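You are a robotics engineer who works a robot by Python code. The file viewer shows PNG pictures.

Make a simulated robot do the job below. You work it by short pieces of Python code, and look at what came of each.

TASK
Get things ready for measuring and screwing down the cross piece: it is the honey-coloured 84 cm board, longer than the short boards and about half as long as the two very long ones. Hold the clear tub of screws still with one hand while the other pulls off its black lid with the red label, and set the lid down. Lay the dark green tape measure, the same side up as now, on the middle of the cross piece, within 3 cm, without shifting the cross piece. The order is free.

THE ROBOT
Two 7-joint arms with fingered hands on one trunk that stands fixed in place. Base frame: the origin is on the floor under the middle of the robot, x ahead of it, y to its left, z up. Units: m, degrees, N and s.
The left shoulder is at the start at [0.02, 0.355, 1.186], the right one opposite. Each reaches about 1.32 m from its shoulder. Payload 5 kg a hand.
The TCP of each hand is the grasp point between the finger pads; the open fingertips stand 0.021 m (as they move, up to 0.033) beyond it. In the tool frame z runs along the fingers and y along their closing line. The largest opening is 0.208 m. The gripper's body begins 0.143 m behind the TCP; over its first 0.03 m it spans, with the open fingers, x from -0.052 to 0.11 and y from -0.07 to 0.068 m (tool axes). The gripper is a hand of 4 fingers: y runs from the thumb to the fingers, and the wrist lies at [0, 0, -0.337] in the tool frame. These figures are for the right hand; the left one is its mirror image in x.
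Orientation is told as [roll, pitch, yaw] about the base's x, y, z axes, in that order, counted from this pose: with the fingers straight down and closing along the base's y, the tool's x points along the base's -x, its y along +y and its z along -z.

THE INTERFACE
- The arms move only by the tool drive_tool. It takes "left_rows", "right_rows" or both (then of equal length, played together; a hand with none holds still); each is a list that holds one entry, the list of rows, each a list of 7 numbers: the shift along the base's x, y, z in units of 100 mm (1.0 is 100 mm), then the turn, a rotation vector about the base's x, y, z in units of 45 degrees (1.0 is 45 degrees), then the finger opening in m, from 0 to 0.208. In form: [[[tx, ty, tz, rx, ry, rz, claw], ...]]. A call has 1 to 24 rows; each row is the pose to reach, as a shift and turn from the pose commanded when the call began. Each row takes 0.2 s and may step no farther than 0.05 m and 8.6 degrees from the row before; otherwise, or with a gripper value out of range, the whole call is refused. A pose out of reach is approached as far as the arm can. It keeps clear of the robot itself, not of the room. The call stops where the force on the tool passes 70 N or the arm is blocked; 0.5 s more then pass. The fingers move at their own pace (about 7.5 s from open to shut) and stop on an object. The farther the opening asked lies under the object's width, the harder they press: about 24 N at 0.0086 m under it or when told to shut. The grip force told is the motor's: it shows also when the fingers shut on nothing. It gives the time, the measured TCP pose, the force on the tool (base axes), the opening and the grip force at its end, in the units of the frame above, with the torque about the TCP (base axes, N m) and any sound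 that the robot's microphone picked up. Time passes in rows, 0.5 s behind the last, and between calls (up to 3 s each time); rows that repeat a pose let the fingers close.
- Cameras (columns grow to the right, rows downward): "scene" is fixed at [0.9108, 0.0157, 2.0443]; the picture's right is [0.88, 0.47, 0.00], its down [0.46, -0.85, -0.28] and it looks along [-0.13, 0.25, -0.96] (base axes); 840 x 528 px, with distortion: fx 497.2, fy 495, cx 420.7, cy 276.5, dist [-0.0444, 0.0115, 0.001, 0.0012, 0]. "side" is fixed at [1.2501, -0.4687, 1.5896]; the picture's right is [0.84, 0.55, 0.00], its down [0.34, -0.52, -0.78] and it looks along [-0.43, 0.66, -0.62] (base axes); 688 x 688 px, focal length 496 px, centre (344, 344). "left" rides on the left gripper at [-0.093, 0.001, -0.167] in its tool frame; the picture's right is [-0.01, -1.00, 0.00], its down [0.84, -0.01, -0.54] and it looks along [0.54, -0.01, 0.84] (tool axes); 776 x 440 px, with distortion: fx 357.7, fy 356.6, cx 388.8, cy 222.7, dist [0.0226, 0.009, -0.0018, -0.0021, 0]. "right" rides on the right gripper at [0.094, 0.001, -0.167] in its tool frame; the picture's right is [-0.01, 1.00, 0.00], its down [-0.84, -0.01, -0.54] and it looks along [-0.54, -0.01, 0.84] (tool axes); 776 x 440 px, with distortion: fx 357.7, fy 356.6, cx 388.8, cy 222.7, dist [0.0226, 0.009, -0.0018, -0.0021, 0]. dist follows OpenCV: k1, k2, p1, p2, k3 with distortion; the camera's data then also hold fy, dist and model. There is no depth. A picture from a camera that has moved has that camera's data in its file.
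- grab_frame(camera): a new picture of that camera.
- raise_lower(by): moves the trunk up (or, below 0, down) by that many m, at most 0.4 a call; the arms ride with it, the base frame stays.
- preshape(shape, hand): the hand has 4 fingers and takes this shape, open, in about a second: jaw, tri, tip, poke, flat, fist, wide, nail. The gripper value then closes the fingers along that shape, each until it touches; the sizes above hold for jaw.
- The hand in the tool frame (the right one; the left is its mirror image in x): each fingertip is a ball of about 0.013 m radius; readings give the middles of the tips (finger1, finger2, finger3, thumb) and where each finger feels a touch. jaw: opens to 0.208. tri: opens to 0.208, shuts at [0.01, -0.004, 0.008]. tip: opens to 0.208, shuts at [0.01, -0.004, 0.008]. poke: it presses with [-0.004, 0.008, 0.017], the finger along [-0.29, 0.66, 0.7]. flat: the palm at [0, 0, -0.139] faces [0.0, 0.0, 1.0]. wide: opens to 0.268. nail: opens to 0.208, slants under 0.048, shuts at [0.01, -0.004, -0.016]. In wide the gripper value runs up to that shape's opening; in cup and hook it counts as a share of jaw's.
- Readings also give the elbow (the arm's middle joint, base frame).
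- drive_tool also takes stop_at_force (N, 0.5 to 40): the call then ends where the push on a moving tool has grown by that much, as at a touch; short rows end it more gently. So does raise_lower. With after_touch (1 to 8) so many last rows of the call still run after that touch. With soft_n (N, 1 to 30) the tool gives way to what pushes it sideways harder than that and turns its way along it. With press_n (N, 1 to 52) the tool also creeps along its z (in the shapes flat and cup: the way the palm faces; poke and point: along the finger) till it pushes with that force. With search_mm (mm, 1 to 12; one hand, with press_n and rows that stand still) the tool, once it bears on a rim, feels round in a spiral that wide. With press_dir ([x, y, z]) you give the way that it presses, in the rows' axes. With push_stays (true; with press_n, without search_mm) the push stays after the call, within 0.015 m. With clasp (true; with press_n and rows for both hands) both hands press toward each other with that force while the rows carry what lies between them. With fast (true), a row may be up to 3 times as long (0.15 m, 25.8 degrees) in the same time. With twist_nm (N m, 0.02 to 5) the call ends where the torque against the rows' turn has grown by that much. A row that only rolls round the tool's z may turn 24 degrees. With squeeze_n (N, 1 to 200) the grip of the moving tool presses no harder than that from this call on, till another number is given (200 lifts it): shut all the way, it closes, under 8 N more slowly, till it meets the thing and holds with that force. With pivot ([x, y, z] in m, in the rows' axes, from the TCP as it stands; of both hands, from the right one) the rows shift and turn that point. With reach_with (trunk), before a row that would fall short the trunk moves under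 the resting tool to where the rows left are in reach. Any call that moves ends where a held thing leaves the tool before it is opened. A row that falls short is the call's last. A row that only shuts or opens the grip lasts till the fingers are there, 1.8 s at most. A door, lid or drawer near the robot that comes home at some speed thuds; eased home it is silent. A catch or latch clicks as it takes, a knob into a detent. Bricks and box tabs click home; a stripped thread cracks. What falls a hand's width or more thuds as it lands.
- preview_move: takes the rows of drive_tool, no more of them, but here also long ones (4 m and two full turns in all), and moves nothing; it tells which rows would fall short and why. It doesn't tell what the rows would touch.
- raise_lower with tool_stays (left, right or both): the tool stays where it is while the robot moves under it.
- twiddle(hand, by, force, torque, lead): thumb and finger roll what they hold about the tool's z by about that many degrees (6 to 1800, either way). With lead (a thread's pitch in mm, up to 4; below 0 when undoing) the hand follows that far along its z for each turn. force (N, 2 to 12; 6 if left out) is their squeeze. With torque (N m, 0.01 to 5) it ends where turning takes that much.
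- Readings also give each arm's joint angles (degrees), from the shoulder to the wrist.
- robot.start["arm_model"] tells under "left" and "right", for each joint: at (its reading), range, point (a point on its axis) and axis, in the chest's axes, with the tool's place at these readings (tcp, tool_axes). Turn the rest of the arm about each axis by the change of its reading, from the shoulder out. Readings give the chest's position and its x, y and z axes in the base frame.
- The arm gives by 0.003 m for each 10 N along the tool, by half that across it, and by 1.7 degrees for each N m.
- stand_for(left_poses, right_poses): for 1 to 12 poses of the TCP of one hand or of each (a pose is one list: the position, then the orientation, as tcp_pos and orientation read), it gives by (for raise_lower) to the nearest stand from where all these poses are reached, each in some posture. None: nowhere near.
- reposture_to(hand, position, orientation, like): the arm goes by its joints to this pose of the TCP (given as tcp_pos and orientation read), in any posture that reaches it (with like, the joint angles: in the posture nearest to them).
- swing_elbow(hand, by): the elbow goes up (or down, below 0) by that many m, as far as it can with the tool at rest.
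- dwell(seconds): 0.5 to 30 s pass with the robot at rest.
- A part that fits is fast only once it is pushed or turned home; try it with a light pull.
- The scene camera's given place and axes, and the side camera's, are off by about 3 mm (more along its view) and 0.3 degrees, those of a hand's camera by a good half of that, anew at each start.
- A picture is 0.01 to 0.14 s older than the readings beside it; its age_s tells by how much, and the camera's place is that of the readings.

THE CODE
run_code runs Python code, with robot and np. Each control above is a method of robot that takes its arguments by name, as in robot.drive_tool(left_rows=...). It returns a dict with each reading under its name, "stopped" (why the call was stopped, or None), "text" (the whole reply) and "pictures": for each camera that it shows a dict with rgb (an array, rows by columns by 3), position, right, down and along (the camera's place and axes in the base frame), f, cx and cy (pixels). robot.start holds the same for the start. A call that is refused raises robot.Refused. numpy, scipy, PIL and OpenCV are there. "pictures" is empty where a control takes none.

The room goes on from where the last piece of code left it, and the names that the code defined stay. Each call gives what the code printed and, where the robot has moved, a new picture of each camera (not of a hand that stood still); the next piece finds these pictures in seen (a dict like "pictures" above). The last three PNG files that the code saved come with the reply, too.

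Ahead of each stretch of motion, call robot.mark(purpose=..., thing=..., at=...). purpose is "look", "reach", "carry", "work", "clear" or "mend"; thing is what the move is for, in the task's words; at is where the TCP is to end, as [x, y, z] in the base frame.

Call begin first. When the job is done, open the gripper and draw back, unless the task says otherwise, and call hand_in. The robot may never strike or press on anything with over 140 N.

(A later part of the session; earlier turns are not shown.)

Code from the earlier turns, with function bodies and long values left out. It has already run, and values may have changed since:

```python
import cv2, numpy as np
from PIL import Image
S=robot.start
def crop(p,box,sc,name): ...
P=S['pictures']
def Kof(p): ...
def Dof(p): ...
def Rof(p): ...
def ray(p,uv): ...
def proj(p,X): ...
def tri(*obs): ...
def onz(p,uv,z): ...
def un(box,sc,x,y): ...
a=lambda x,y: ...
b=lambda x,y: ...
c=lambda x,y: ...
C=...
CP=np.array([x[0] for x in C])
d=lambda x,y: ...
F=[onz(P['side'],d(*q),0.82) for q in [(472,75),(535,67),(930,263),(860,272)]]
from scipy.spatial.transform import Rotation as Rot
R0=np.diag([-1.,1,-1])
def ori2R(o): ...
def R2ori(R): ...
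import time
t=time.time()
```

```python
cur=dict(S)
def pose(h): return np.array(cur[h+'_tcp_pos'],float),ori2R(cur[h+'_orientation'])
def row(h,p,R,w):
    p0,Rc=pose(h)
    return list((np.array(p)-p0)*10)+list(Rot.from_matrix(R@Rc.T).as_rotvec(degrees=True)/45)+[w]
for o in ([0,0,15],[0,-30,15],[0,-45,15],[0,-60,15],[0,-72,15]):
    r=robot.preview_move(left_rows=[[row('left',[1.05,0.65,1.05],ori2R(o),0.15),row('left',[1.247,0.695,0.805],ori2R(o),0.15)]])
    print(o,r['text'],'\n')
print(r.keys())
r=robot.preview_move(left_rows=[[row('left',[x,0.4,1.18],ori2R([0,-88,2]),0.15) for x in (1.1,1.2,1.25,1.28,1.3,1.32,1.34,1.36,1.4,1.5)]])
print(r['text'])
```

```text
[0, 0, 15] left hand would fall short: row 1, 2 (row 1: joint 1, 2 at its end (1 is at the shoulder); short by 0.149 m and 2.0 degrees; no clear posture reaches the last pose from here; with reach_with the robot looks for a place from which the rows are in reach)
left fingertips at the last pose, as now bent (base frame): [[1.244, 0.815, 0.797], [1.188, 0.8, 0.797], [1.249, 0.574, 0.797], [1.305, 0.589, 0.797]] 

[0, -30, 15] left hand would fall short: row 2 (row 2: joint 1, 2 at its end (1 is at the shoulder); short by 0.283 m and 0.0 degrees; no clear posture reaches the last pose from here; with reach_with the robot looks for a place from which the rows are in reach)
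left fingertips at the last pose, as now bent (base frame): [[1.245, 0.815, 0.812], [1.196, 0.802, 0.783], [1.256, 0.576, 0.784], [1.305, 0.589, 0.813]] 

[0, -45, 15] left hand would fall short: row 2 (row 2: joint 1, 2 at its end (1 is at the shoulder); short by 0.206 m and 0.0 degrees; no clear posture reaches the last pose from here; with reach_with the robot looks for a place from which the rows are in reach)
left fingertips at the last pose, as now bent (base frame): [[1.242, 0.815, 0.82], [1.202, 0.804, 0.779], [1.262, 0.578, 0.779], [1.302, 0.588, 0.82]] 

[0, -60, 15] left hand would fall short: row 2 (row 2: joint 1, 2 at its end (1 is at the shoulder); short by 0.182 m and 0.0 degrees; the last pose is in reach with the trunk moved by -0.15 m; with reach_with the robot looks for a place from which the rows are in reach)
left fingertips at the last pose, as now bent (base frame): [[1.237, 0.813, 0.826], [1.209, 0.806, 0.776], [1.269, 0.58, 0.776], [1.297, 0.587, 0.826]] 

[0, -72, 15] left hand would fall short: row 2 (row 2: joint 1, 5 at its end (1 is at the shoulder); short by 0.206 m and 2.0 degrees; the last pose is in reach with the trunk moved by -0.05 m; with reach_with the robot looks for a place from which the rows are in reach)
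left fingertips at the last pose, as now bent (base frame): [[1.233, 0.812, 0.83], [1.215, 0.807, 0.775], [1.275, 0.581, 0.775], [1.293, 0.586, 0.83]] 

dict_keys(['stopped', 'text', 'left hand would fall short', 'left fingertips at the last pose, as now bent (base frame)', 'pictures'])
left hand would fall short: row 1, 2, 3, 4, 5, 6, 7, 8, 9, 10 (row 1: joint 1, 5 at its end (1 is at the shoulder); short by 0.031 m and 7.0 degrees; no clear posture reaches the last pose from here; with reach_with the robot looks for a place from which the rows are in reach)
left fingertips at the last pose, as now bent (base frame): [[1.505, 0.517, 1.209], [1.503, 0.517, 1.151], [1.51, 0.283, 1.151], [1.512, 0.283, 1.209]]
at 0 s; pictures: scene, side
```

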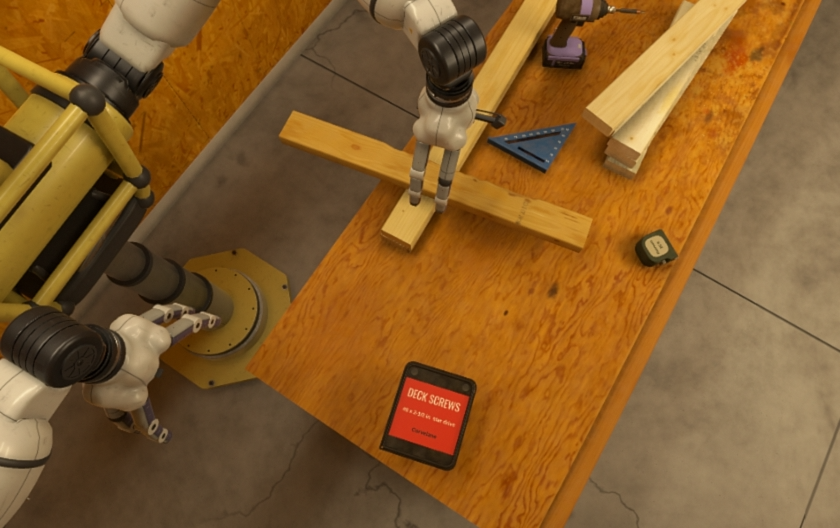

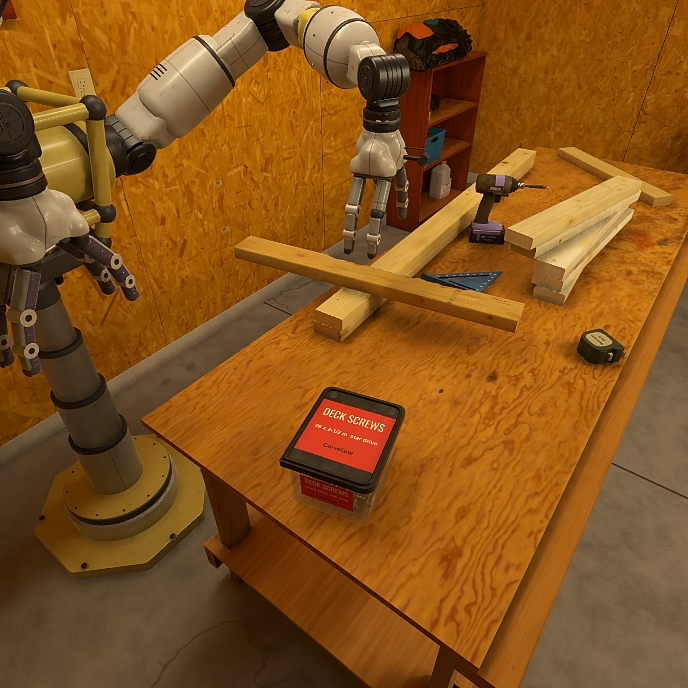

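```python
import re
def reachq(p,o,h='left'):
    r=robot.preview_move(**{h+'_rows':[[row(h,p,ori2R(o) if len(np.shape(o))==1 else o,0.15)]]})
    t=r['text']
    if 'no clear posture' in t: return None
    m=re.search(r'trunk moved by (-?[\d.]+)',t)
    if m: return float(m.group(1))
    return t.split('\n')[0][-110:]
t=time.time()
for z in (1.25,1.19,1.1,1.0,0.95,0.9,0.85,0.8,0.7,0.6):
    lo,hi=1.25,1.55;best=None
    for i in range(7):
        m=(lo+hi)/2;q=reachq([m,0.45,z],[0,-89.9,4])
        if q is None: hi=m
        else: lo=m;best=q
    print(z,round(lo,3),best,round(time.time()-t))
```

```text
1.25 1.337 0.05 3
1.19 1.337 f the arm reaches the last pose; with reach_with the robot looks for a place from which the rows are in reach) 7
1.1 1.341 -0.15 10
1.0 1.374 -0.5 13
0.95 1.393 -0.55 16
0.9 1.409 -0.55 21
0.85 1.423 -0.55 25
0.8 1.433 -0.55 30
0.7 1.447 -0.55 35
0.6 1.449 -0.55 39
at 0 s; pictures: scene, side
```

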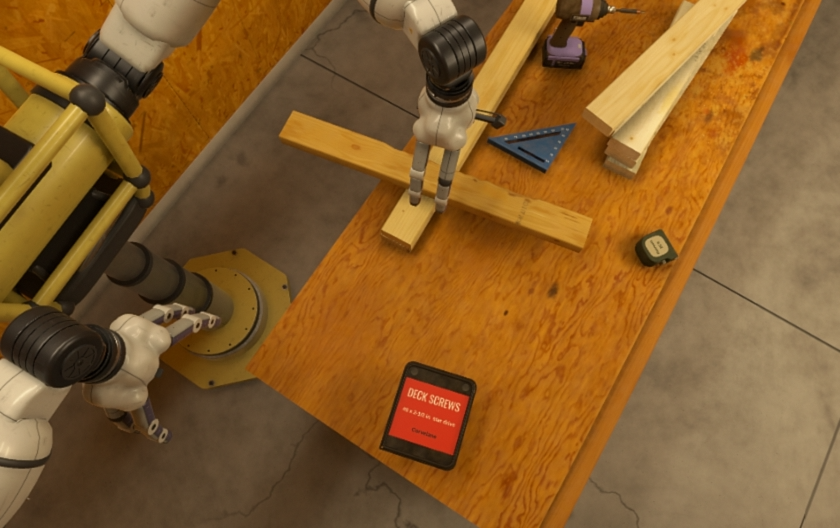

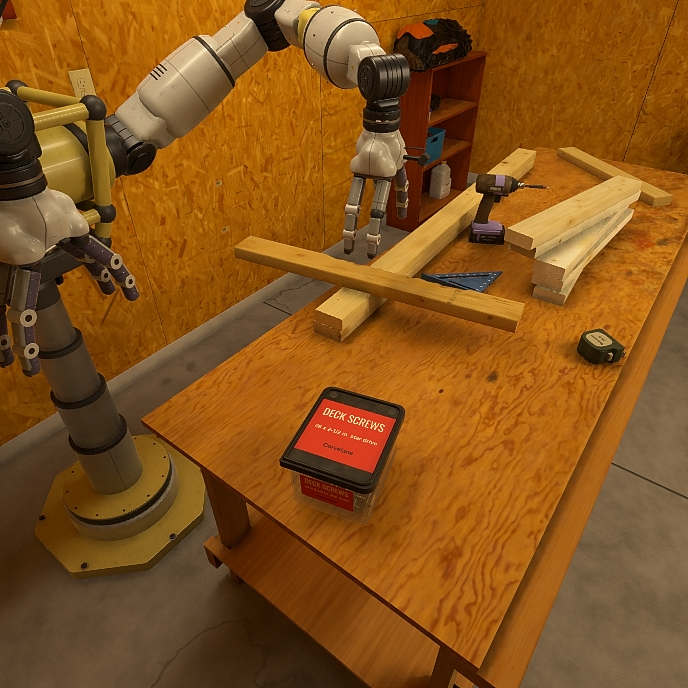

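```python
AM=S['arm_model']
def fk(h,q,chest=None,axes=None):
    m=AM[h];R=np.eye(3);t=np.zeros(3);pts=[];axs=[]
    for i in range(7):
        p=np.array(m['point'][i]);a=np.array(m['axis'][i]);a=a/np.linalg.norm(a)
        pts.append(R@p+t);axs.append(R@a)
        Ri=Rot.from_rotvec(a*np.radians(q[i]-m['at'][i])).as_matrix()
        t=R@(p-Ri@p)+t;R=R@Ri
    c=np.array(cur['chest position'] if chest is None else chest);A=np.array(cur['chest axes'] if axes is None else axes).T
    return c+A@(R@np.array(m['tcp'])+t),A@R@np.array(m['tool_axes']).T,np.array([c+A@p for p in pts]),np.array([A@a for a in axs])
for j4 in (2,5,10,15,20,30):
    p,R,pts,_=fk('left',[90,0,0,j4,0,0,0]);print(j4,np.linalg.norm(pts[5]-pts[1]).round(4),p.round(3))
print(R.round(2))
# thresholds per trunk height
for by in (-0.05,-0.1,-0.15,-0.2,-0.25,-0.3):
    z=1.186+by-0.2
    lo,hi=1.28,1.40
    for i in range(8):
        m=(lo+hi)/2;q=reachq([m,0.45,z],[0,-89.9,4])
        ok=(q is not None) and (isinstance(q,str) or q>=by-1e-6)
        if ok: lo=m
        else: hi=m
    print(by,round(lo,4))
print('wall',onz(P['side'],(0,485),0),onz(P['side'],(300,282),0))
print('table',[onz(P['side'],u,0.777).round(3) for u in [(141.5,419),(480,669),(688,230),(620,372)]])
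```

```text
2 0.9813 [1.338 0.356 1.213]
5 0.9824 [1.337 0.356 1.255]
10 0.9829 [1.332 0.356 1.326]
15 0.9814 [1.32  0.356 1.395]
20 0.9781 [1.301 0.356 1.463]
30 0.966 [1.248 0.356 1.594]
[[-0.   -0.5   0.87]
 [ 1.   -0.   -0.  ]
 [ 0.    0.87  0.5 ]]
-0.05 1.3184
-0.1 1.3198
-0.15 1.3231
-0.2 1.3278
-0.25 1.3358
-0.3 1.3456
wall [-0.46721505 -0.22687184  0.        ] [-0.40376097  1.57049521  0.        ]
table [array([ 0.461, -0.08 ,  0.777]), array([ 1.267, -0.136,  0.777]), array([1.386, 1.654, 0.777]), array([1.319, 0.667, 0.777])]
at 0 s; pictures: scene, side
```

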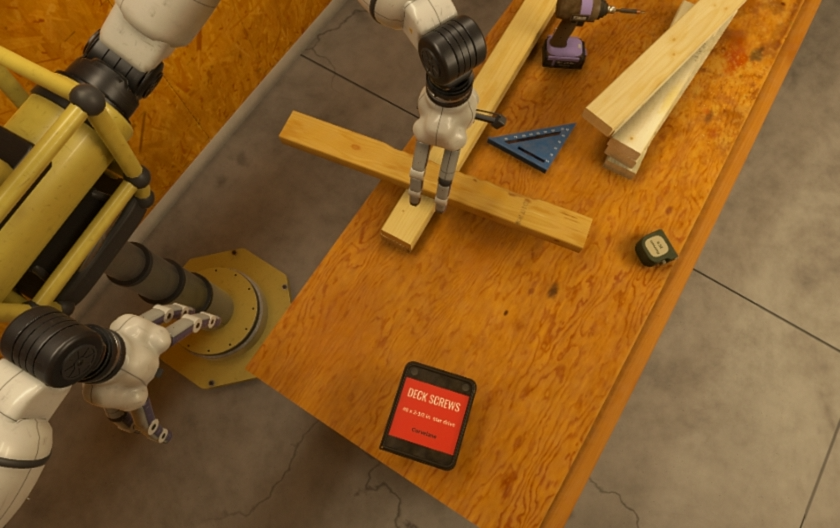

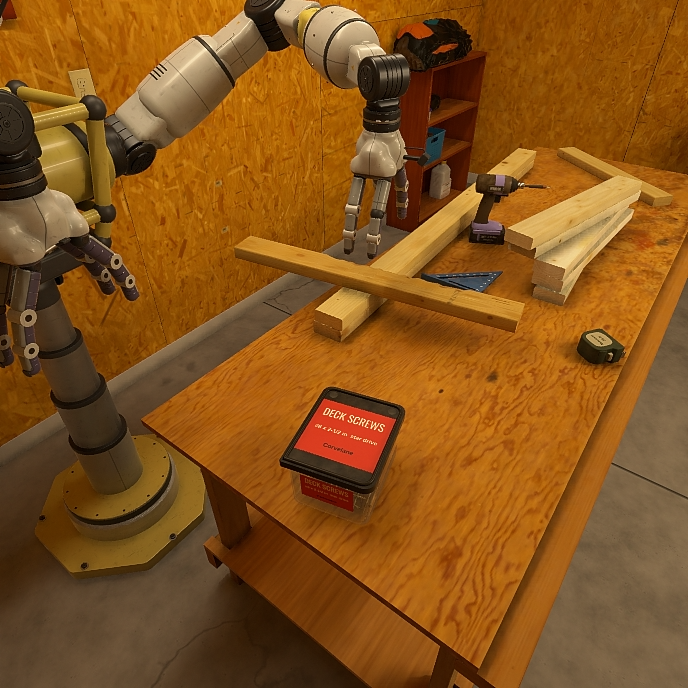

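```python
from scipy.optimize import least_squares
def rect(p,x0,x1,y0,y1,z,res):
    xs=np.arange(x0,x1,res);ys=np.arange(y1,y0,-res)
    X,Y=np.meshgrid(xs,ys);pts=np.stack([X.ravel(),Y.ravel(),np.full(X.size,z)],1)
    c=(Rof(p)@(pts-p['position']).T).T
    x=c[:,0]/c[:,2];y=c[:,1]/c[:,2];k1,k2,p1,p2,k3=Dof(p);r2=x*x+y*y;f=1+k1*r2+k2*r2*r2
    u=(x*f+2*p1*x*y+p2*(r2+2*x*x))*p['f']+p['cx'];v=(y*f+p1*(r2+2*y*y)+2*p2*x*y)*p.get('fy',p['f'])+p['cy']
    u[c[:,2]<0.02]=-100
    return cv2.remap(np.asarray(p['rgb']).astype(np.uint8),u.reshape(X.shape).astype(np.float32),v.reshape(X.shape).astype(np.float32),cv2.INTER_CUBIC)
res=0.002;x0,x1,y0,y1=0.42,1.38,-0.16,1.0
RR={k:rect(P[k],x0,x1,y0,y1,0.778,res) for k in P}
Image.fromarray(np.vstack([np.hstack([RR['scene'],RR['side']]),np.hstack([RR['left'],RR['right']])])).save('a.png')
def hp(im):
    g=im[...,:2].astype(np.float32).mean(2);return (cv2.GaussianBlur(g,(0,0),1)-cv2.GaussianBlur(g,(0,0),4))
def wood(im):
    i=im.astype(float);return (i[...,0]>90)&(i[...,2]<0.36*i[...,0])&(i[...,1]<0.66*i[...,0])
H={k:hp(RR[k]) for k in RR};W={k:wood(RR[k]) for k in RR}
def ontable(x,y): return x>0.49+0.068*(y+0.08) and x<1.24+0.068*(y+0.136) and y>-0.05-0.069*(x-0.46) and not(y>0.5 and x<1.12) and not (y>0.35 and 0.52<x<0.74)
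TM=[]
for k in ('side','left','right'):
    n=0;sh=[]
    for r in range(24,H['scene'].shape[0]-24,14):
        for c_ in range(24,H['scene'].shape[1]-24,14):
            X=x0+c_*res;Y=y1-r*res
            if not ontable(X,Y): continue
            if W['scene'][r-14:r+15,c_-14:c_+15].mean()<.99 or W[k][r-18:r+19,c_-18:c_+19].mean()<.97: continue
            m=cv2.matchTemplate(H[k][r-20:r+21,c_-20:c_+21],H['scene'][r-12:r+13,c_-12:c_+13],cv2.TM_CCOEFF_NORMED)
            i,j=np.unravel_index(m.argmax(),m.shape)
            if m.max()<0.75 or min(i,j)==0 or max(i,j)==16: continue
            di=.5*(m[i-1,j]-m[i+1,j])/(m[i-1,j]-2*m[i,j]+m[i+1,j]);dj=.5*(m[i,j-1]-m[i,j+1])/(m[i,j-1]-2*m[i,j]+m[i,j+1])
            d=np.array([(j+dj-8)*res,-(i+di-8)*res]);sh.append(d)
            TM.append({'scene':proj(P['scene'],[X,Y,.778])[0],k:proj(P[k],[X+d[0],Y+d[1],.778])[0]});n+=1
    print(k,n,np.mean(sh,0) if n else None,np.std(sh,0) if n else None)
```

```text
side 437 [0.00101412 0.00599562] [0.00032066 0.00088103]
left 24 [0.00113721 0.0049347 ] [0.00036089 0.0005472 ]
right 144 [-0.00186295  0.00200168] [0.00132967 0.00148394]
at 0 s; pictures: a.png
```

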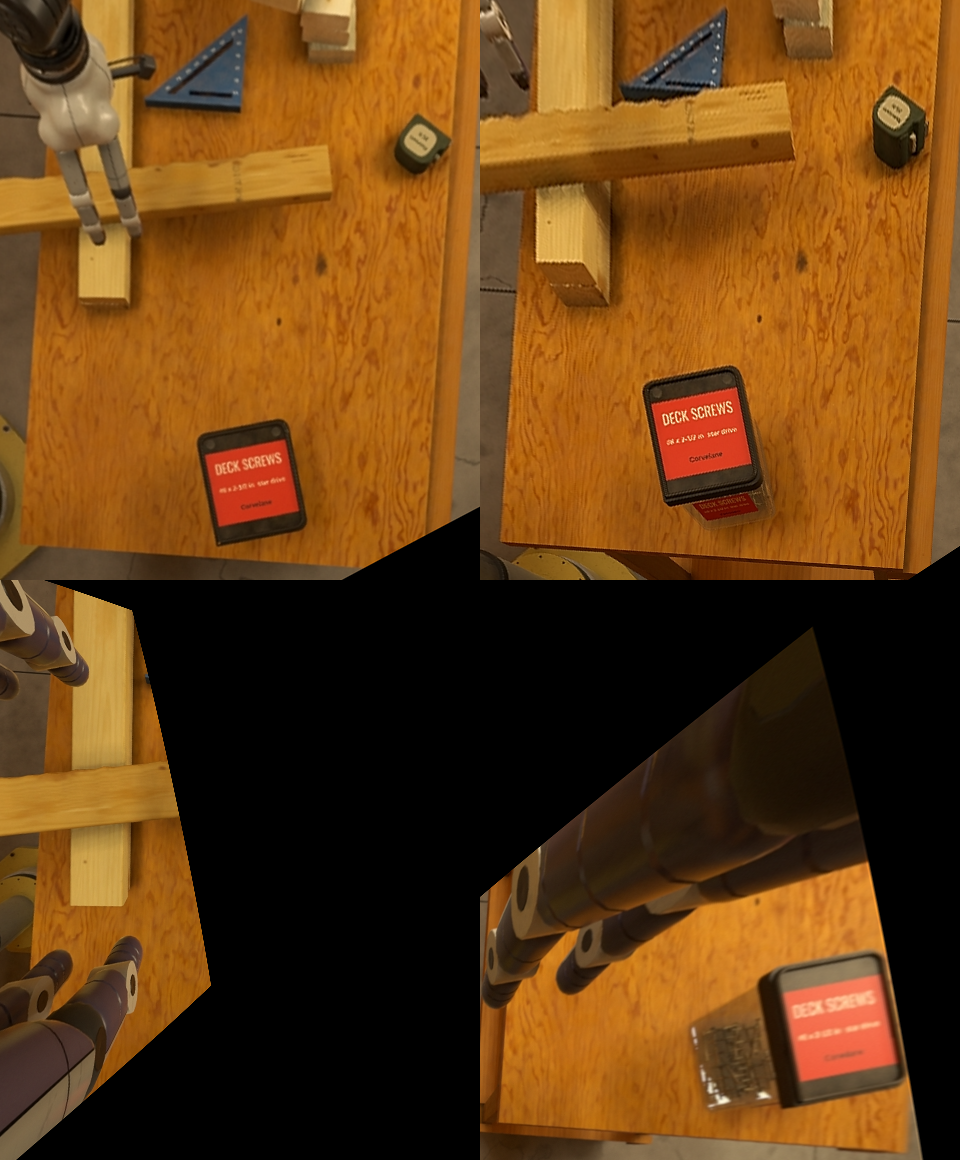

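```python
def adj(p,v):
    q=dict(p);R=Rof(p);u,_,vt=np.linalg.svd(R);R=u@vt
    q['position']=np.array(p['position'])+R.T@v[:3]
    R2=(R.T@Rot.from_rotvec(v[3:]).as_matrix()).T
    q['right'],q['down'],q['along']=R2;return q
A1=lambda x,y:un((360,345),6,x,y);B1=lambda x,y:un((260,370),6,x,y);C1=lambda x,y:un((340,300),5,x,y)
A2=lambda x,y:un((260,90),3.5,x,y);B2=lambda x,y:un((220,220),4,x,y);C2=lambda x,y:un((280,0),2.5,x,y)
A3=lambda x,y:un((620,215),10,x,y);B3=lambda x,y:un((560,310),10,x,y)
FP=[dict(scene=A1(282,191),side=B1(387,170),right=C1(703,435)),dict(scene=A1(657,307),side=B1(817,295),right=C1(660,677)),
dict(scene=A1(556,661),side=B1(678,620),right=C1(281,679)),dict(scene=A1(171,540),side=B1(203,467),right=C1(281,435)),
dict(scene=A2(117,71),side=B2(122,62),left=C2(97,1016)),dict(scene=A2(67,159),side=B2(58,107),left=C2(234,1021)),
dict(scene=A2(1130,553),side=B2(1192,406)),dict(scene=A2(1163,451),side=B2(1220,334)),
dict(scene=A2(334,199),side=B2(320,141),left=C2(175,789)),dict(scene=A2(501,424),side=B2(472,317),left=C2(444,454)),
dict(scene=A2(424,488),side=B2(381,358),left=C2(577,528)),dict(scene=A2(528,542),side=B2(489,400),left=C2(659,352)),
dict(scene=A3(368,310),side=B3(390,292)),dict(scene=A3(408,142),side=B3(408,186)),dict(scene=A3(580,412),side=B3(646,372))]
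names=['scene','side','left','right']
def tri0(obs):
    A=np.zeros((3,3));b=np.zeros(3)
    for p,uv in obs:
        o,d=ray(p,uv);M=np.eye(3)-np.outer(d,d);A+=M;b+=M@o
    return np.linalg.solve(A,b)
TMs=[m for m in TM if 'side' in m][::14]+[m for m in TM if 'left' in m][::2]+[m for m in TM if 'right' in m][::7]
def f(v):
    Q={k:adj(P[k],v[6*i:6*i+6]) for i,k in enumerate(names)};r=[]
    for i,k in enumerate(names):
        s=1 if i<2 else .55
        r+=list(v[6*i:6*i+3]/(np.array([.002,.002,.004])*s))+list(v[6*i+3:6*i+6]/np.radians(.2*s))
    for m in FP:
        X=tri0([(Q[k],u) for k,u in m.items()])
        for k,u in m.items(): r+=list((proj(Q[k],X)[0]-u)/.5)
    for m in TMs:
        X=np.mean([onz(Q[k],u,v[24]) for k,u in m.items()],0)
        for k,u in m.items(): r+=list((proj(Q[k],X)[0]-u)/.3)
    return np.array(r)
sol=least_squares(f,np.r_[np.zeros(24),.778],x_scale=.003,loss='soft_l1');v=sol.x
print(v[:24].reshape(4,6).round(4),v[24],np.sqrt(np.mean(sol.fun**2)))
CV={k:v[6*i:6*i+6] for i,k in enumerate(names)};Q={k:adj(P[k],CV[k]) for k in names}
for m in FP: print(tri(*[(Q[k],u) for k,u in m.items()]))
```

```text
[[ 0.0011 -0.0004 -0.0004  0.0033  0.0015 -0.0008]
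 [-0.0014  0.0002 -0.0008  0.0008  0.001   0.001 ]
 [-0.0001  0.0001  0.0007 -0.0002 -0.0006  0.0005]
 [-0.      0.0002  0.0005 -0.0031  0.0035 -0.0003]] 0.7784549277826123 0.39346728316558854
(array([0.8393, 0.088 , 0.9085]), [[0.1, 0.3], [-0.0, -0.2], [0.2, -0.3]])
(array([0.9819, 0.1175, 0.9069]), [[-0.0, -0.1], [0.2, -0.4], [-0.5, -0.3]])
(array([ 1.0074, -0.0126,  0.9068]), [[0.2, 0.4], [-0.3, -0.1], [0.4, -0.1]])
(array([ 0.864 , -0.0414,  0.9074]), [[0.1, 0.1], [0.0, -0.2], [-0.1, -0.2]])
(array([0.2248, 0.5657, 0.8933]), [[-0.3, 0.1], [0.2, -0.1], [0.0, -0.2]])
(array([0.2347, 0.4818, 0.8933]), [[0.0, 0.2], [-0.0, -0.0], [-0.3, 0.2]])
(array([1.0695, 0.5717, 0.8902]), [[0.1, 0.0], [-0.1, 0.0]])
(array([1.06  , 0.6546, 0.8923]), [[0.2, 0.0], [-0.3, 0.0]])
(array([0.431 , 0.5481, 0.8923]), [[-0.0, 0.1], [0.0, -0.0], [-0.1, 0.0]])
(array([0.622 , 0.4606, 0.855 ]), [[0.1, -0.2], [-0.1, 0.1], [0.2, -0.1]])
(array([0.5975, 0.389 , 0.854 ]), [[0.3, 0.1], [-0.3, -0.1], [-0.1, 0.0]])
(array([0.6837, 0.3881, 0.8539]), [[-0.1, -0.2], [0.0, 0.1], [0.3, -0.3]])
(array([1.2474, 0.7002, 0.8283]), [[0.0, 0.0], [-0.0, 0.0]])
(array([1.2413, 0.7516, 0.8267]), [[0.3, 0.0], [-0.3, 0.0]])
(array([1.3067, 0.6999, 0.8287]), [[-0.0, -0.0], [0.0, -0.0]])
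at 0 s; pictures: none, as the robot has not moved
```

```python
ZT=0.778
def sample(p,pts,shape):
    c=(Rof(p)@(pts-p['position']).T).T
    x=c[:,0]/c[:,2];y=c[:,1]/c[:,2];k1,k2,p1,p2,k3=Dof(p);r2=x*x+y*y;f=1+k1*r2+k2*r2*r2
    u=(x*f+2*p1*x*y+p2*(r2+2*x*x))*p['f']+p['cx'];v=(y*f+p1*(r2+2*y*y)+2*p2*x*y)*p.get('fy',p['f'])+p['cy']
    u[c[:,2]<0.02]=-100
    return cv2.remap(np.asarray(p['rgb']).astype(np.uint8),u.reshape(shape).astype(np.float32),v.reshape(shape).astype(np.float32),cv2.INTER_CUBIC)
def plane(p,c,eu,ev,hu,hv,res,grid=0.02,gamma=0.7):
    us=np.arange(-hu,hu+1e-9,res);vs=np.arange(hv,-hv-1e-9,-res);U,V=np.meshgrid(us,vs)
    im=sample(p,np.array(c)+U.reshape(-1,1)*np.array(eu)+V.reshape(-1,1)*np.array(ev),U.shape)
    im=(255*(im/255.)**gamma).astype(np.uint8);o=im.copy()
    for g in np.arange(-int(hu/grid),int(hu/grid)+1)*grid:
        x=int(round((g+hu)/res));cv2.line(o,(x,0),(x,o.shape[0]),(0,255,255),1);cv2.putText(im,'%d'%round(g*1000),(x+1,10),0,.35,(255,255,255))
    for g in np.arange(-int(hv/grid),int(hv/grid)+1)*grid:
        y=int(round((hv-g)/res));cv2.line(o,(0,y),(o.shape[1],y),(0,255,255),1);cv2.putText(im,'%d'%round(g*1000),(1,y-1),0,.35,(255,255,255))
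    return cv2.addWeighted(im,.75,o,.25,0)
def ez(a): a=np.radians(a);return np.array([np.cos(a),np.sin(a),0]),np.array([-np.sin(a),np.cos(a),0])
def save(ims,n): Image.fromarray(np.hstack(ims)).save(n)
TY=11.2;tu,tv=ez(TY);TC=np.array([0.9232,0.0379,0])
Z=np.array([0,0,1.])
save([plane(Q[k],TC+Z*0.909,tu,tv,.12,.13,.0005) for k in ('scene','side','right')],'a.png')
save([plane(Q['right'],TC-tu*.083+Z*0.84,-tv,Z,.13,.09,.0004),plane(Q['side'],TC-tv*.102+Z*0.84,tu,Z,.13,.09,.0004)],'b.png')
save([plane(Q[k],[1.25,0.70,0.828],*ez(0),.08,.08,.00027,grid=.01) for k in ('scene','side')],'c.png')
```

```text
at 0 s; pictures: a.png, b.png, c.png
```

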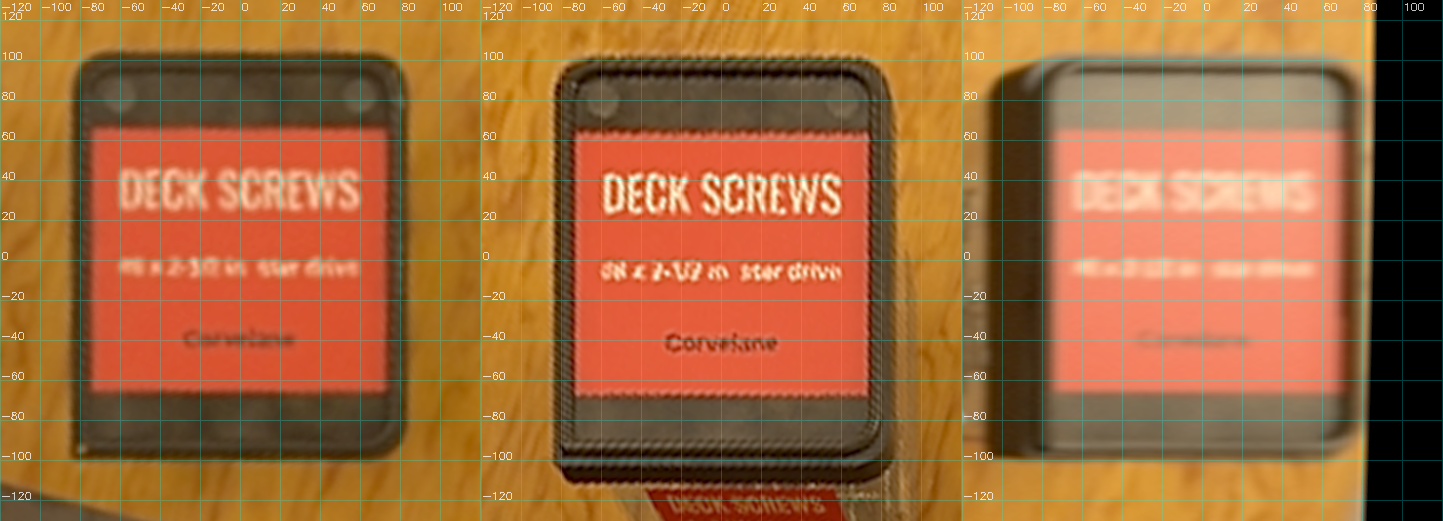

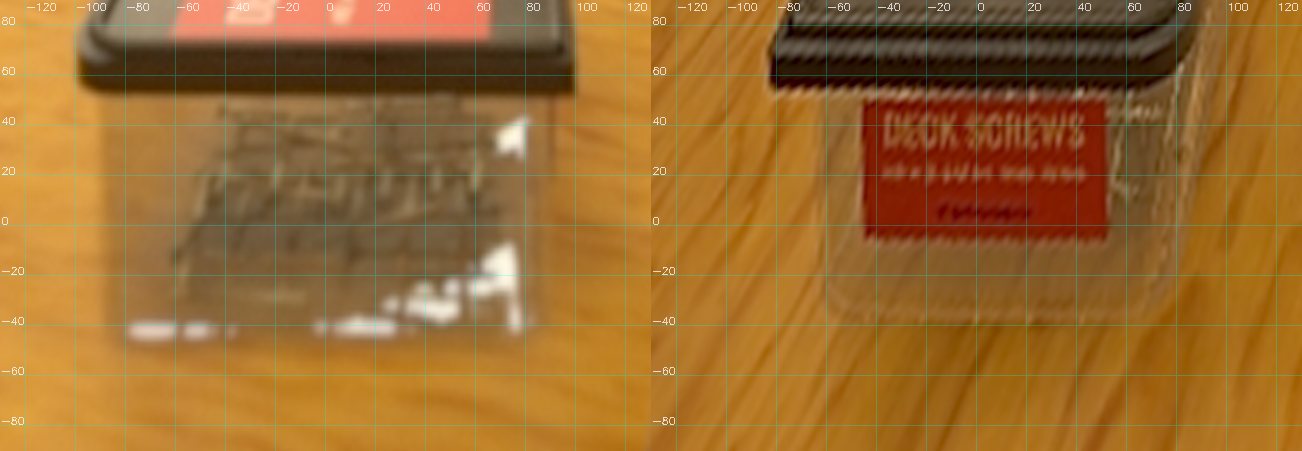

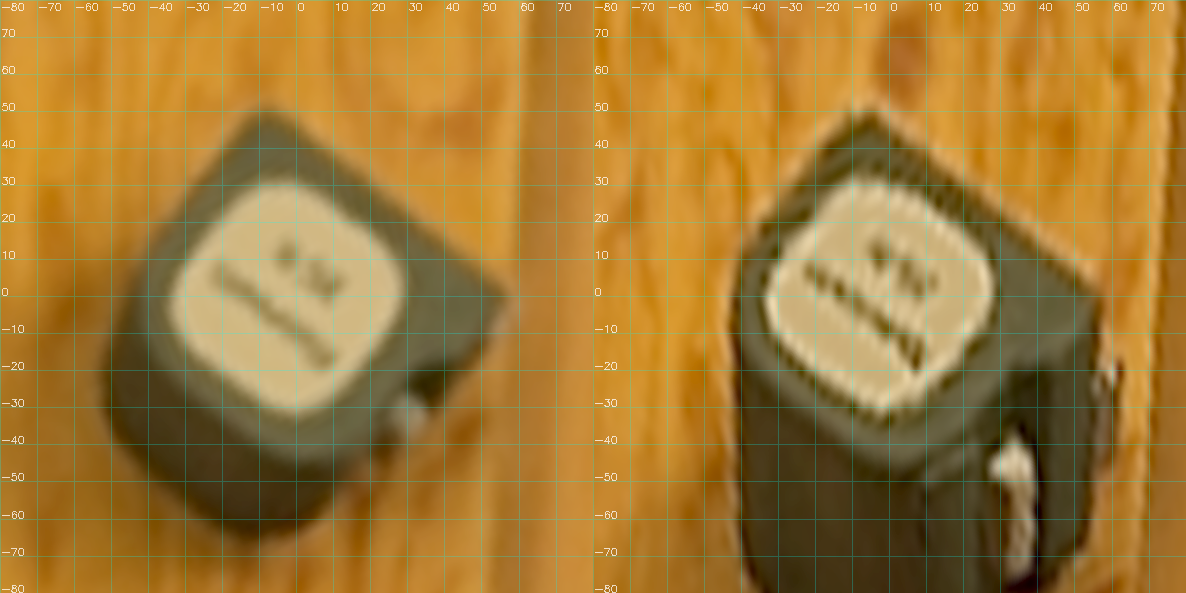

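```python
pr,Rr=pose('right')
for s,c_ in [((581,407),(636,228)),((652,508),(711,207)),((143,691),(418,737)),((160,853),(466,778))]:
    X,e=tri((Q['side'],un((0,180),5,*s)),(Q['scene'],un((70,280),5,*c_)));print((Rr.T@(X-pr)).round(4),e)
def ik(h,p,R,q0,elb=None,chest=None,axes=None,w=0.00005):
    lo,hi=np.array(AM[h]['range']).T;q0=np.clip(q0,lo+.5,hi-.5)
    def f(q):
        pp,RRr,pts,_=fk(h,q,chest,axes)
        r=list(pp-p)+list(.3*Rot.from_matrix(RRr@R.T).as_rotvec())+list(w*(q-q0))
        if elb is not None: r+=list(.03*(pts[3]-elb))
        return r
    s=least_squares(f,q0,bounds=(lo,hi));pp,_,pts,_=fk(h,s.x,chest,axes)
    return s.x.round(1),round(float(np.linalg.norm(s.fun[:6])),4),pts[3].round(3)
def Rz(a): return Rot.from_euler('z',a,degrees=True).as_matrix()
def HR(yaw,e,roll=0): return ori2R([0,-(90-e),yaw])@Rz(roll)
LC=TC-0.0005*tu+0.001*tv
R_hold=HR(TY,15,180)
p_hold=LC-0.040*tu+Z*0.830
p_pre=p_hold-0.10*R_hold[:,2]+Z*0.005
def sm(t): return t*t*(3-2*t)
def trap(t,a=.15):
    v=1/(1-a)
    return v*t*t/(2*a) if t<a else (1-v*(1-t)**2/(2*a) if t>1-a else v*(t-a/2))
for sg in (1,-1):
    q=np.array(cur['right_joint angles'])
    for t in np.linspace(0,1,9)[1:]:
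        q,e,el=ik('right',pr+(p_pre-pr)*t,HR(TY,90-75*t,sg*180*t),q);print(sg,q,e,el,fk('right',q)[2][5].round(3))
print(p_pre,p_hold)
for yaw in (TY-90,TY+90):
  for q0 in ([105,-5,-130,35,-40,80,0],[105,-5,130,35,40,80,0],[100,0,-110,35,110,-80,0]):
    print(yaw,ik('left',LC+Z*1.0,HR(yaw,90),np.array(q0,float)))
for q0 in ([95,15,-130,22,-40,30,-50],[95,15,130,22,40,30,-50]):
    print('tape',ik('left',np.array([1.245,0.70,0.872]),HR(15,30),np.array(q0,float),chest=[.005,0,1.036]))
```

```text
[-0.04    0.0939 -0.0787] [[-0.1, -0.0], [0.1, -0.0]]
[-0.0384  0.1125 -0.0255] [[0.1, 0.0], [-0.1, 0.0]]
[-0.0413 -0.0955 -0.0785] [[-0.1, -0.0], [0.1, -0.0]]
[-0.0392 -0.112  -0.0264] [[-0.2, -0.0], [0.2, -0.1]]
1 [ 155.9   16.5 -133.2  125.6  -45.8   49.2  172. ] 0.0001 [ 0.246 -0.474  1.629] [ 0.437 -0.122  1.379]
1 [ 168.3   -4.  -147.   126.4  -20.9   27.2  172. ] 0.0219 [ 0.154 -0.299  1.676] [ 0.429 -0.099  1.349]
1 [ 153.3    8.2 -137.5  130.1   96.2  -33.    71.6] 0.0003 [ 0.273 -0.403  1.627] [ 0.42  -0.107  1.29 ]
1 [ 142.4   10.5 -133.2  131.    69.   -44.2  114.8] 0.0001 [ 0.349 -0.421  1.571] [ 0.417 -0.098  1.234]
1 [ 129.9   12.3 -129.6  130.3   50.1  -58.5  145.7] 0.0 [ 0.422 -0.435  1.491] [ 0.42  -0.088  1.171]
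1 [ 117.1   13.4 -127.2  127.6   34.   -71.1  169.8] 0.0 [ 0.478 -0.444  1.395] [ 0.429 -0.078  1.101]
1 [  88.3   22.1 -108.8  122.4   11.7  -84.6  172. ] 0.0 [ 0.505 -0.514  1.159] [ 0.445 -0.065  1.027]
1 [ 57.3  23.1 -84.9 114.7 -14.5 -79.5 172. ] 0.0001 [ 0.428 -0.521  0.927] [ 0.469 -0.051  0.948]
-1 [113.8  32.1 -89.  125.6 -75.   88.1 150. ] 0.0 [ 0.433 -0.594  1.369] [ 0.438 -0.122  1.378]
-1 [112.2  31.1 -91.6 128.1 -87.7  84.8 131.3] 0.0 [ 0.442 -0.586  1.357] [ 0.428 -0.115  1.339]
-1 [ 111.4   29.6  -96.6  130.1 -101.5   81.   113.9] 0.0 [ 0.451 -0.574  1.35 ] [ 0.42  -0.107  1.291]
-1 [ 111.5   27.  -103.9  131.  -116.4   77.4   98.5] 0.0 [ 0.461 -0.554  1.349] [ 0.417 -0.098  1.235]
-1 [ 112.    22.7 -113.   130.3 -131.9   74.7   85.5] 0.0 [ 0.474 -0.52   1.354] [ 0.42  -0.088  1.17 ]
-1 [ 112.7   16.4 -123.   127.5 -146.8   74.1   74.9] 0.0 [ 0.487 -0.469  1.359] [ 0.429 -0.078  1.101]
-1 [ 112.6    7.7 -133.1  122.4 -159.    76.1   65.7] 0.0 [ 0.499 -0.396  1.358] [ 0.444 -0.065  1.026]
-1 [ 114.6   -7.5 -147.   114.7 -164.    78.5   62.6] 0.0004 [ 0.49  -0.268  1.366] [ 0.469 -0.05   0.949]
[0.78852409 0.01225287 0.8608819 ] [0.88327708 0.03101446 0.83      ]
-78.8 (array([ 107.1,   -7.5, -121.6,   28.6,  -52.6,   90. , -137.5]), 0.0002, array([0.505, 0.258, 1.314]))
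-78.8 (array([115.9, -23. , 147. ,  42.5,  53.8,  82.4, 172. ]), 0.1187, array([0.463, 0.175, 1.366]))
-78.8 (array([ 104.5,   -6.4, -110.5,   28.3,  116.1,  -92.6,   43.9]), 0.0, array([0.51 , 0.264, 1.299]))
101.2 (array([ 109.9,   -9.8, -135.8,   28.4,  -37.9,   87.3,   39.7]), 0.0, array([0.497, 0.244, 1.33 ]))
101.2 (array([100.2, -19.8, 136.6,   2. ,  46.6,  99.4,  29.8]), 0.0086, array([0.505, 0.207, 1.246]))
101.2 (array([ 102.8,   -5.7, -102.8,   28.6,  108.3,  -94.4, -135.1]), 0.0002, array([0.513, 0.269, 1.289]))
tape (array([  99.2,   22.8, -142.6,   22.4,  -56.2,   22.3,  -72.5]), 0.0, array([0.502, 0.532, 1.083]))
tape (array([  99.6,   10.4,  147. ,   22.1,   47.9,   21.4, -109. ]), 0.0003, array([0.521, 0.467, 1.088]))
at 0 s; pictures: none, as the robot has not moved
```

```python
def ikj3(h,p,R,q0,j3,chest=None,axes=None):
    def f(x):
        q=np.r_[x[:2],j3,x[2:]];pp,RRr,pts,_=fk(h,q,chest,axes)
        return list(pp-p)+list(.3*Rot.from_matrix(RRr@R.T).as_rotvec())
    s=least_squares(f,np.delete(q0,2));q=np.r_[s.x[:2],j3,s.x[2:]]
    return q.round(1),round(float(np.linalg.norm(s.fun)),4),fk(h,q,chest,axes)[2][3].round(3)
for e in (10,15,20):
  for j3 in (-145,-135,-125,-115,-105,-95,-85,-75):
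    print(e,*ikj3('right',p_hold,HR(TY,e,180),np.array([100,10,j3,95,-165,75,50.]),j3))
rows=[row('right',pr+(p_pre-pr)*t,HR(TY,90-75*t,-180*t),0.208) for t in np.linspace(0,1,21)[1:]]+[row('right',p_hold,R_hold,.208)]
print(robot.preview_move(right_rows=[rows])['text'])
```

```text
10 [ 103.7   -3.8 -145.    99.  -172.9   75.4   55.8] 0.0 [ 0.52  -0.3    1.276]
10 [  96.8    4.4 -135.    99.  -179.    76.2   44. ] 0.0 [ 0.53  -0.368  1.22 ]
10 [  89.4   10.6 -125.    99.  -184.6   75.8   33.3] 0.0 [ 0.526 -0.419  1.159]
10 [  81.5   15.1 -115.    99.  -189.6   74.7   23.5] 0.0 [ 0.513 -0.455  1.096]
10 [  73.4   17.9 -105.    99.  -194.    72.8   14.4] 0.0 [ 0.493 -0.477  1.035]
10 [  65.2   19.3  -95.    99.  -197.9   70.5    5.8] 0.0 [ 0.466 -0.488  0.976]
10 [  57.    19.3  -85.    99.  -201.5   67.7   -2.6] 0.0 [ 0.435 -0.488  0.92 ]
10 [  48.8   17.9  -75.    99.  -204.7   64.3  -11.2] 0.0 [ 0.399 -0.477  0.866]
15 [ 106.9   -4.  -145.   100.1 -168.    69.7   55.2] 0.0 [ 0.514 -0.298  1.304]
15 [ 100.     4.3 -135.   100.1 -173.    71.6   43. ] 0.0 [ 0.527 -0.367  1.248]
15 [  92.4   10.6 -125.   100.1 -177.7   72.5   31.9] 0.0 [ 0.527 -0.419  1.185]
15 [  84.4   15.1 -115.   100.1 -182.    72.5   21.8] 0.0 [ 0.517 -0.455  1.121]
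15 [  76.2   18.  -105.   100.1 -186.1   71.9   12.4] 0.0 [ 0.499 -0.478  1.058]
15 [  67.9   19.4  -95.   100.1 -189.8   70.7    3.4] 0.0 [ 0.476 -0.489  0.997]
15 [  59.6   19.4  -85.   100.1 -193.2   69.    -5.4] 0.0 [ 0.447 -0.489  0.939]
15 [  51.3   18.   -75.   100.1 -196.5   66.8  -14.4] 0.0 [ 0.412 -0.478  0.883]
20 [ 110.    -4.3 -145.   100.5 -163.    63.6   54.1] 0.0 [ 0.507 -0.295  1.33 ]
20 [ 103.     4.1 -135.   100.5 -166.7   66.7   41.5] 0.0 [ 0.523 -0.365  1.275]
20 [  95.3   10.5 -125.   100.5 -170.6   68.8   30.2] 0.0 [ 0.526 -0.417  1.211]
20 [  87.3   15.  -115.   100.5 -174.3   70.1   19.9] 0.0 [ 0.52  -0.454  1.146]
20 [  79.1   17.9 -105.   100.5 -178.    70.7   10.3] 0.0 [ 0.505 -0.477  1.082]
20 [  70.7   19.3  -95.   100.5 -181.6   70.7    1.2] 0.0 [ 0.484 -0.488  1.02 ]
20 [  62.3   19.3  -85.   100.5 -185.    70.2   -7.9] 0.0 [ 0.458 -0.488  0.959]
20 [  54.    17.9  -75.   100.5 -188.5   69.2  -17. ] 0.0 [ 0.426 -0.477  0.902]
every row is in reach
right fingertips at the last pose, as now bent (base frame): [[0.922, -0.08, 0.856], [0.907, -0.083, 0.8], [0.861, 0.145, 0.8], [0.875, 0.149, 0.856]]
at 0 s; pictures: scene, side
```

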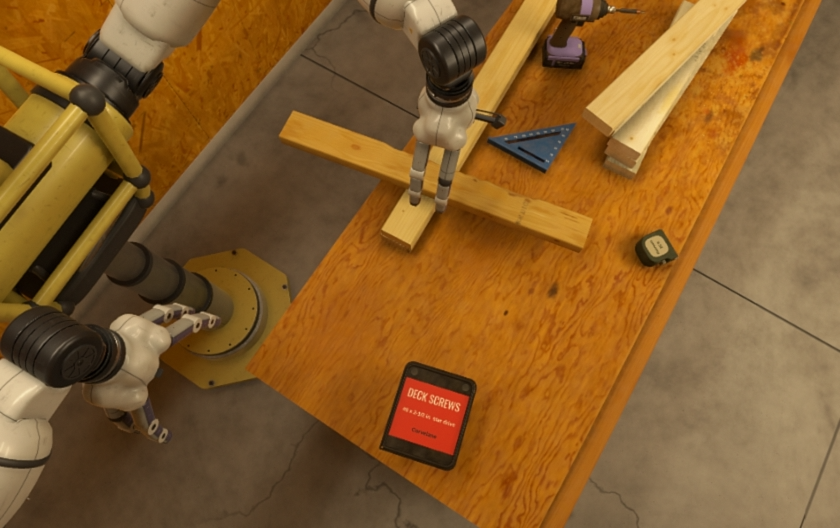

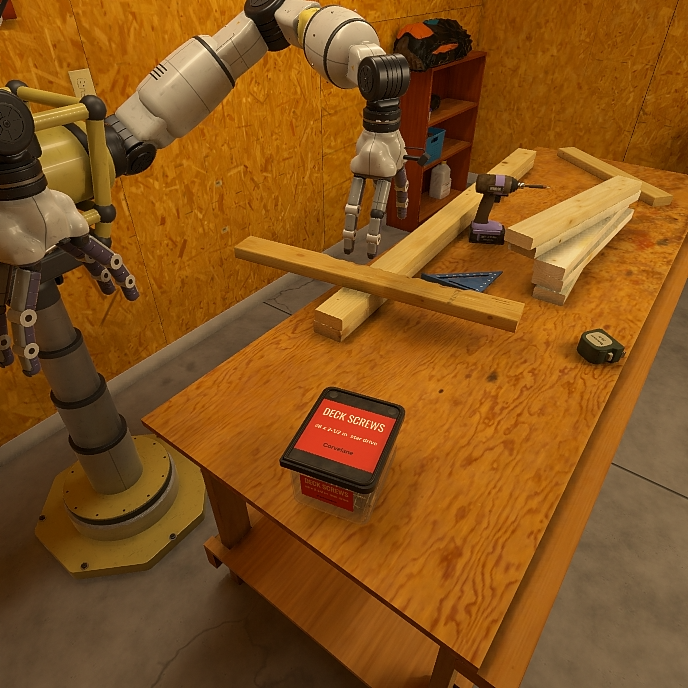

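```python
CH=[.0025,0.0006,1.076]
p_hold=LC-0.055*tv+Z*0.829;R_hold=HR(97,10,0)
for j3 in (-130,-110,-90): print(ikj3('right',p_hold,R_hold,np.array([85,10,j3,30,0,80,80.]),j3,CH))
pL1=np.array([0.885,0.16,1.11])
qs=np.array(cur['left_joint angles'])
for j3 in (-140,-120,-100,-80):
    q1,e,el=ikj3('left',pL1,HR(TY+90,90),np.array([115,5,j3,48,-50,85,40.]),j3);print(q1,e,el)
q1=ikj3('left',pL1,HR(TY+90,90),np.array([115,5,-120,48,-50,85,40.]),-120)[0]
for t in np.linspace(0,1,11):
    p,R,pts,_=fk('left',qs+(q1-qs)*t);print(p.round(3),R[:,2].round(2),pts[3].round(2))
print(robot.preview_move(left_rows=[[row('left',pL1,HR(TY+90,90),.208)]])['text'])
```

```text
(array([  87.3,    9.6, -130. ,   27.5,   28.4,   81.6,  -18.9]), 0.0, array([ 0.528, -0.411,  1.028]))
(array([  83.3,   11.8, -110. ,   27.5,    8.5,   80.1,  -14.3]), 0.0, array([ 0.523, -0.425,  1.004]))
(array([ 78.9,  -5.4, -90. , -10.1, -11.3,  99.4, -13.2]), 0.0, array([ 0.517, -0.27 ,  0.978]))
[ 124.9    2.6 -140.    48.4  -33.3   85.4   38.1] 0.0 [0.455 0.355 1.454]
[ 118.5    7.9 -120.    48.5  -52.6   91.5   44.6] 0.0 [0.477 0.394 1.412]
[ 110.9   10.7 -100.    48.5  -70.7   99.1   48.7] 0.0 [0.497 0.414 1.36 ]
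[102.8  10.7 -80.   48.5 -88.6 107.5  50.3] 0.0 [0.514 0.414 1.305]
[0.684 0.55  1.045] [ 0. -0. -1.] [0.25 0.73 1.45]
[0.641 0.719 1.063] [ 0.08 -0.11 -0.99] [0.14 0.8  1.41]
[0.589 0.816 1.014] [ 0.15 -0.27 -0.95] [0.07 0.84 1.33]
[0.572 0.829 0.923] [ 0.19 -0.46 -0.87] [0.05 0.86 1.22]
[0.603 0.763 0.834] [ 0.17 -0.63 -0.76] [0.09 0.86 1.12]
[0.666 0.64  0.784] [ 0.08 -0.75 -0.66] [0.17 0.82 1.05]
[0.733 0.493 0.783] [-0.06 -0.79 -0.62] [0.28 0.77 1.04]
[0.785 0.353 0.822] [-0.2  -0.72 -0.66] [0.39 0.69 1.08]
[0.822 0.246 0.887] [-0.26 -0.55 -0.79] [0.47 0.6  1.17]
[0.854 0.183 0.979] [-0.2  -0.3  -0.93] [0.5  0.5  1.29]
[0.885 0.16  1.11 ] [-0.  0. -1.] [0.48 0.39 1.41]
left hand would fall short: row 1 (row 1: joint 1, 2 at its end (1 is at the shoulder); short by 0.18 m and 37.0 degrees; another posture of the arm reaches the last pose; with reach_with the robot looks for a place from which the rows are in reach)
left fingertips at the last pose, as now bent (base frame): [[0.764, 0.166, 1.102], [0.775, 0.109, 1.102], [1.005, 0.154, 1.102], [0.994, 0.211, 1.102]]
at 0 s; pictures: scene, side
```

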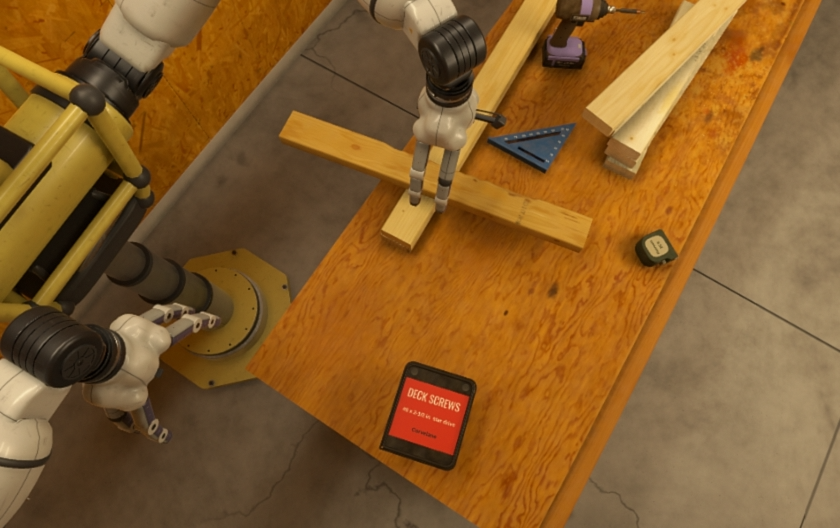

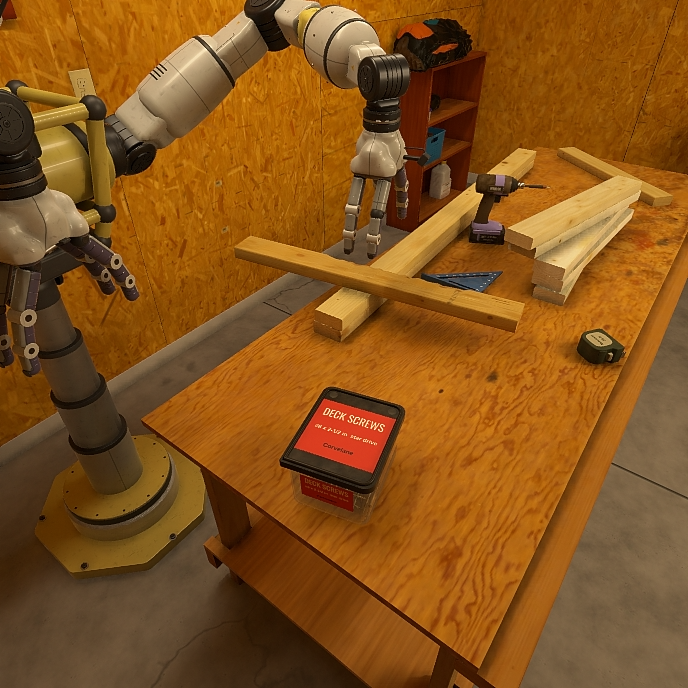

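```python
def upd(r,show=True):
    for k,v_ in r.items():
        if k not in('pictures',): cur[k]=v_
    if show: print(r['text'])
    return r
robot.mark(purpose='reach',thing='black lid of the tub of screws',at=[float(x) for x in pL1])
try:
    r=upd(robot.reposture_to(hand='left',position=[float(x) for x in pL1],orientation=[0,0,TY+90],like=[float(x) for x in q1]))
except robot.Refused as e: print('refused',e)
```

```text
time: 11.5
left_tcp_pos: [0.8859, 0.1595, 1.1087]
left_orientation: [-0.1, -0.1, 101.3]
left_ft_force: [0.9, 0.8, 0.1]
left_moment: [-0.02, 0.03, -0.02]
left_gripper_width: 0.2078
left_finger_force: 0.1
left_shape: jaw
left_fingertips: [[-0.0296, 0.1169, 0.0085], [0.0296, 0.1171, 0.0079], [0.0286, -0.117, 0.0079], [-0.0285, -0.117, 0.0081]]
left_joint angles: [118.0, 8.2, -118.5, 48.6, -54.2, 92.0, 45.2]
left_elbow: [0.4767, 0.3943, 1.4098]
right_tcp_pos: [0.4492, -0.129, 1.0726]
right_orientation: [0.1, 0.0, 10.8]
right_ft_force: [-1.1, -0.3, 0.4]
right_moment: [0.0, 0.01, 0.01]
right_gripper_width: 0.2082
right_finger_force: 0.0
right_shape: jaw
right_fingertips: [[0.029, 0.1162, 0.0086], [-0.0291, 0.1156, 0.0091], [-0.0294, -0.1168, 0.0093], [0.0285, -0.1175, 0.0078]]
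right_joint angles: [116.4, 32.8, -88.6, 123.0, -62.9, 90.9, 169.8]
right_elbow: [0.4226, -0.5987, 1.3846]
trunk travel left (down, up): [-0.564, 0.057]
chest position: [0.0013, 0.0011, 1.1856]
chest axes: [[1.0, 0.0001, -0.0012], [-0.0001, 1.0, -0.0001], [0.0012, 0.0001, 1.0]]
at 12 s; pictures: scene, left, side
```

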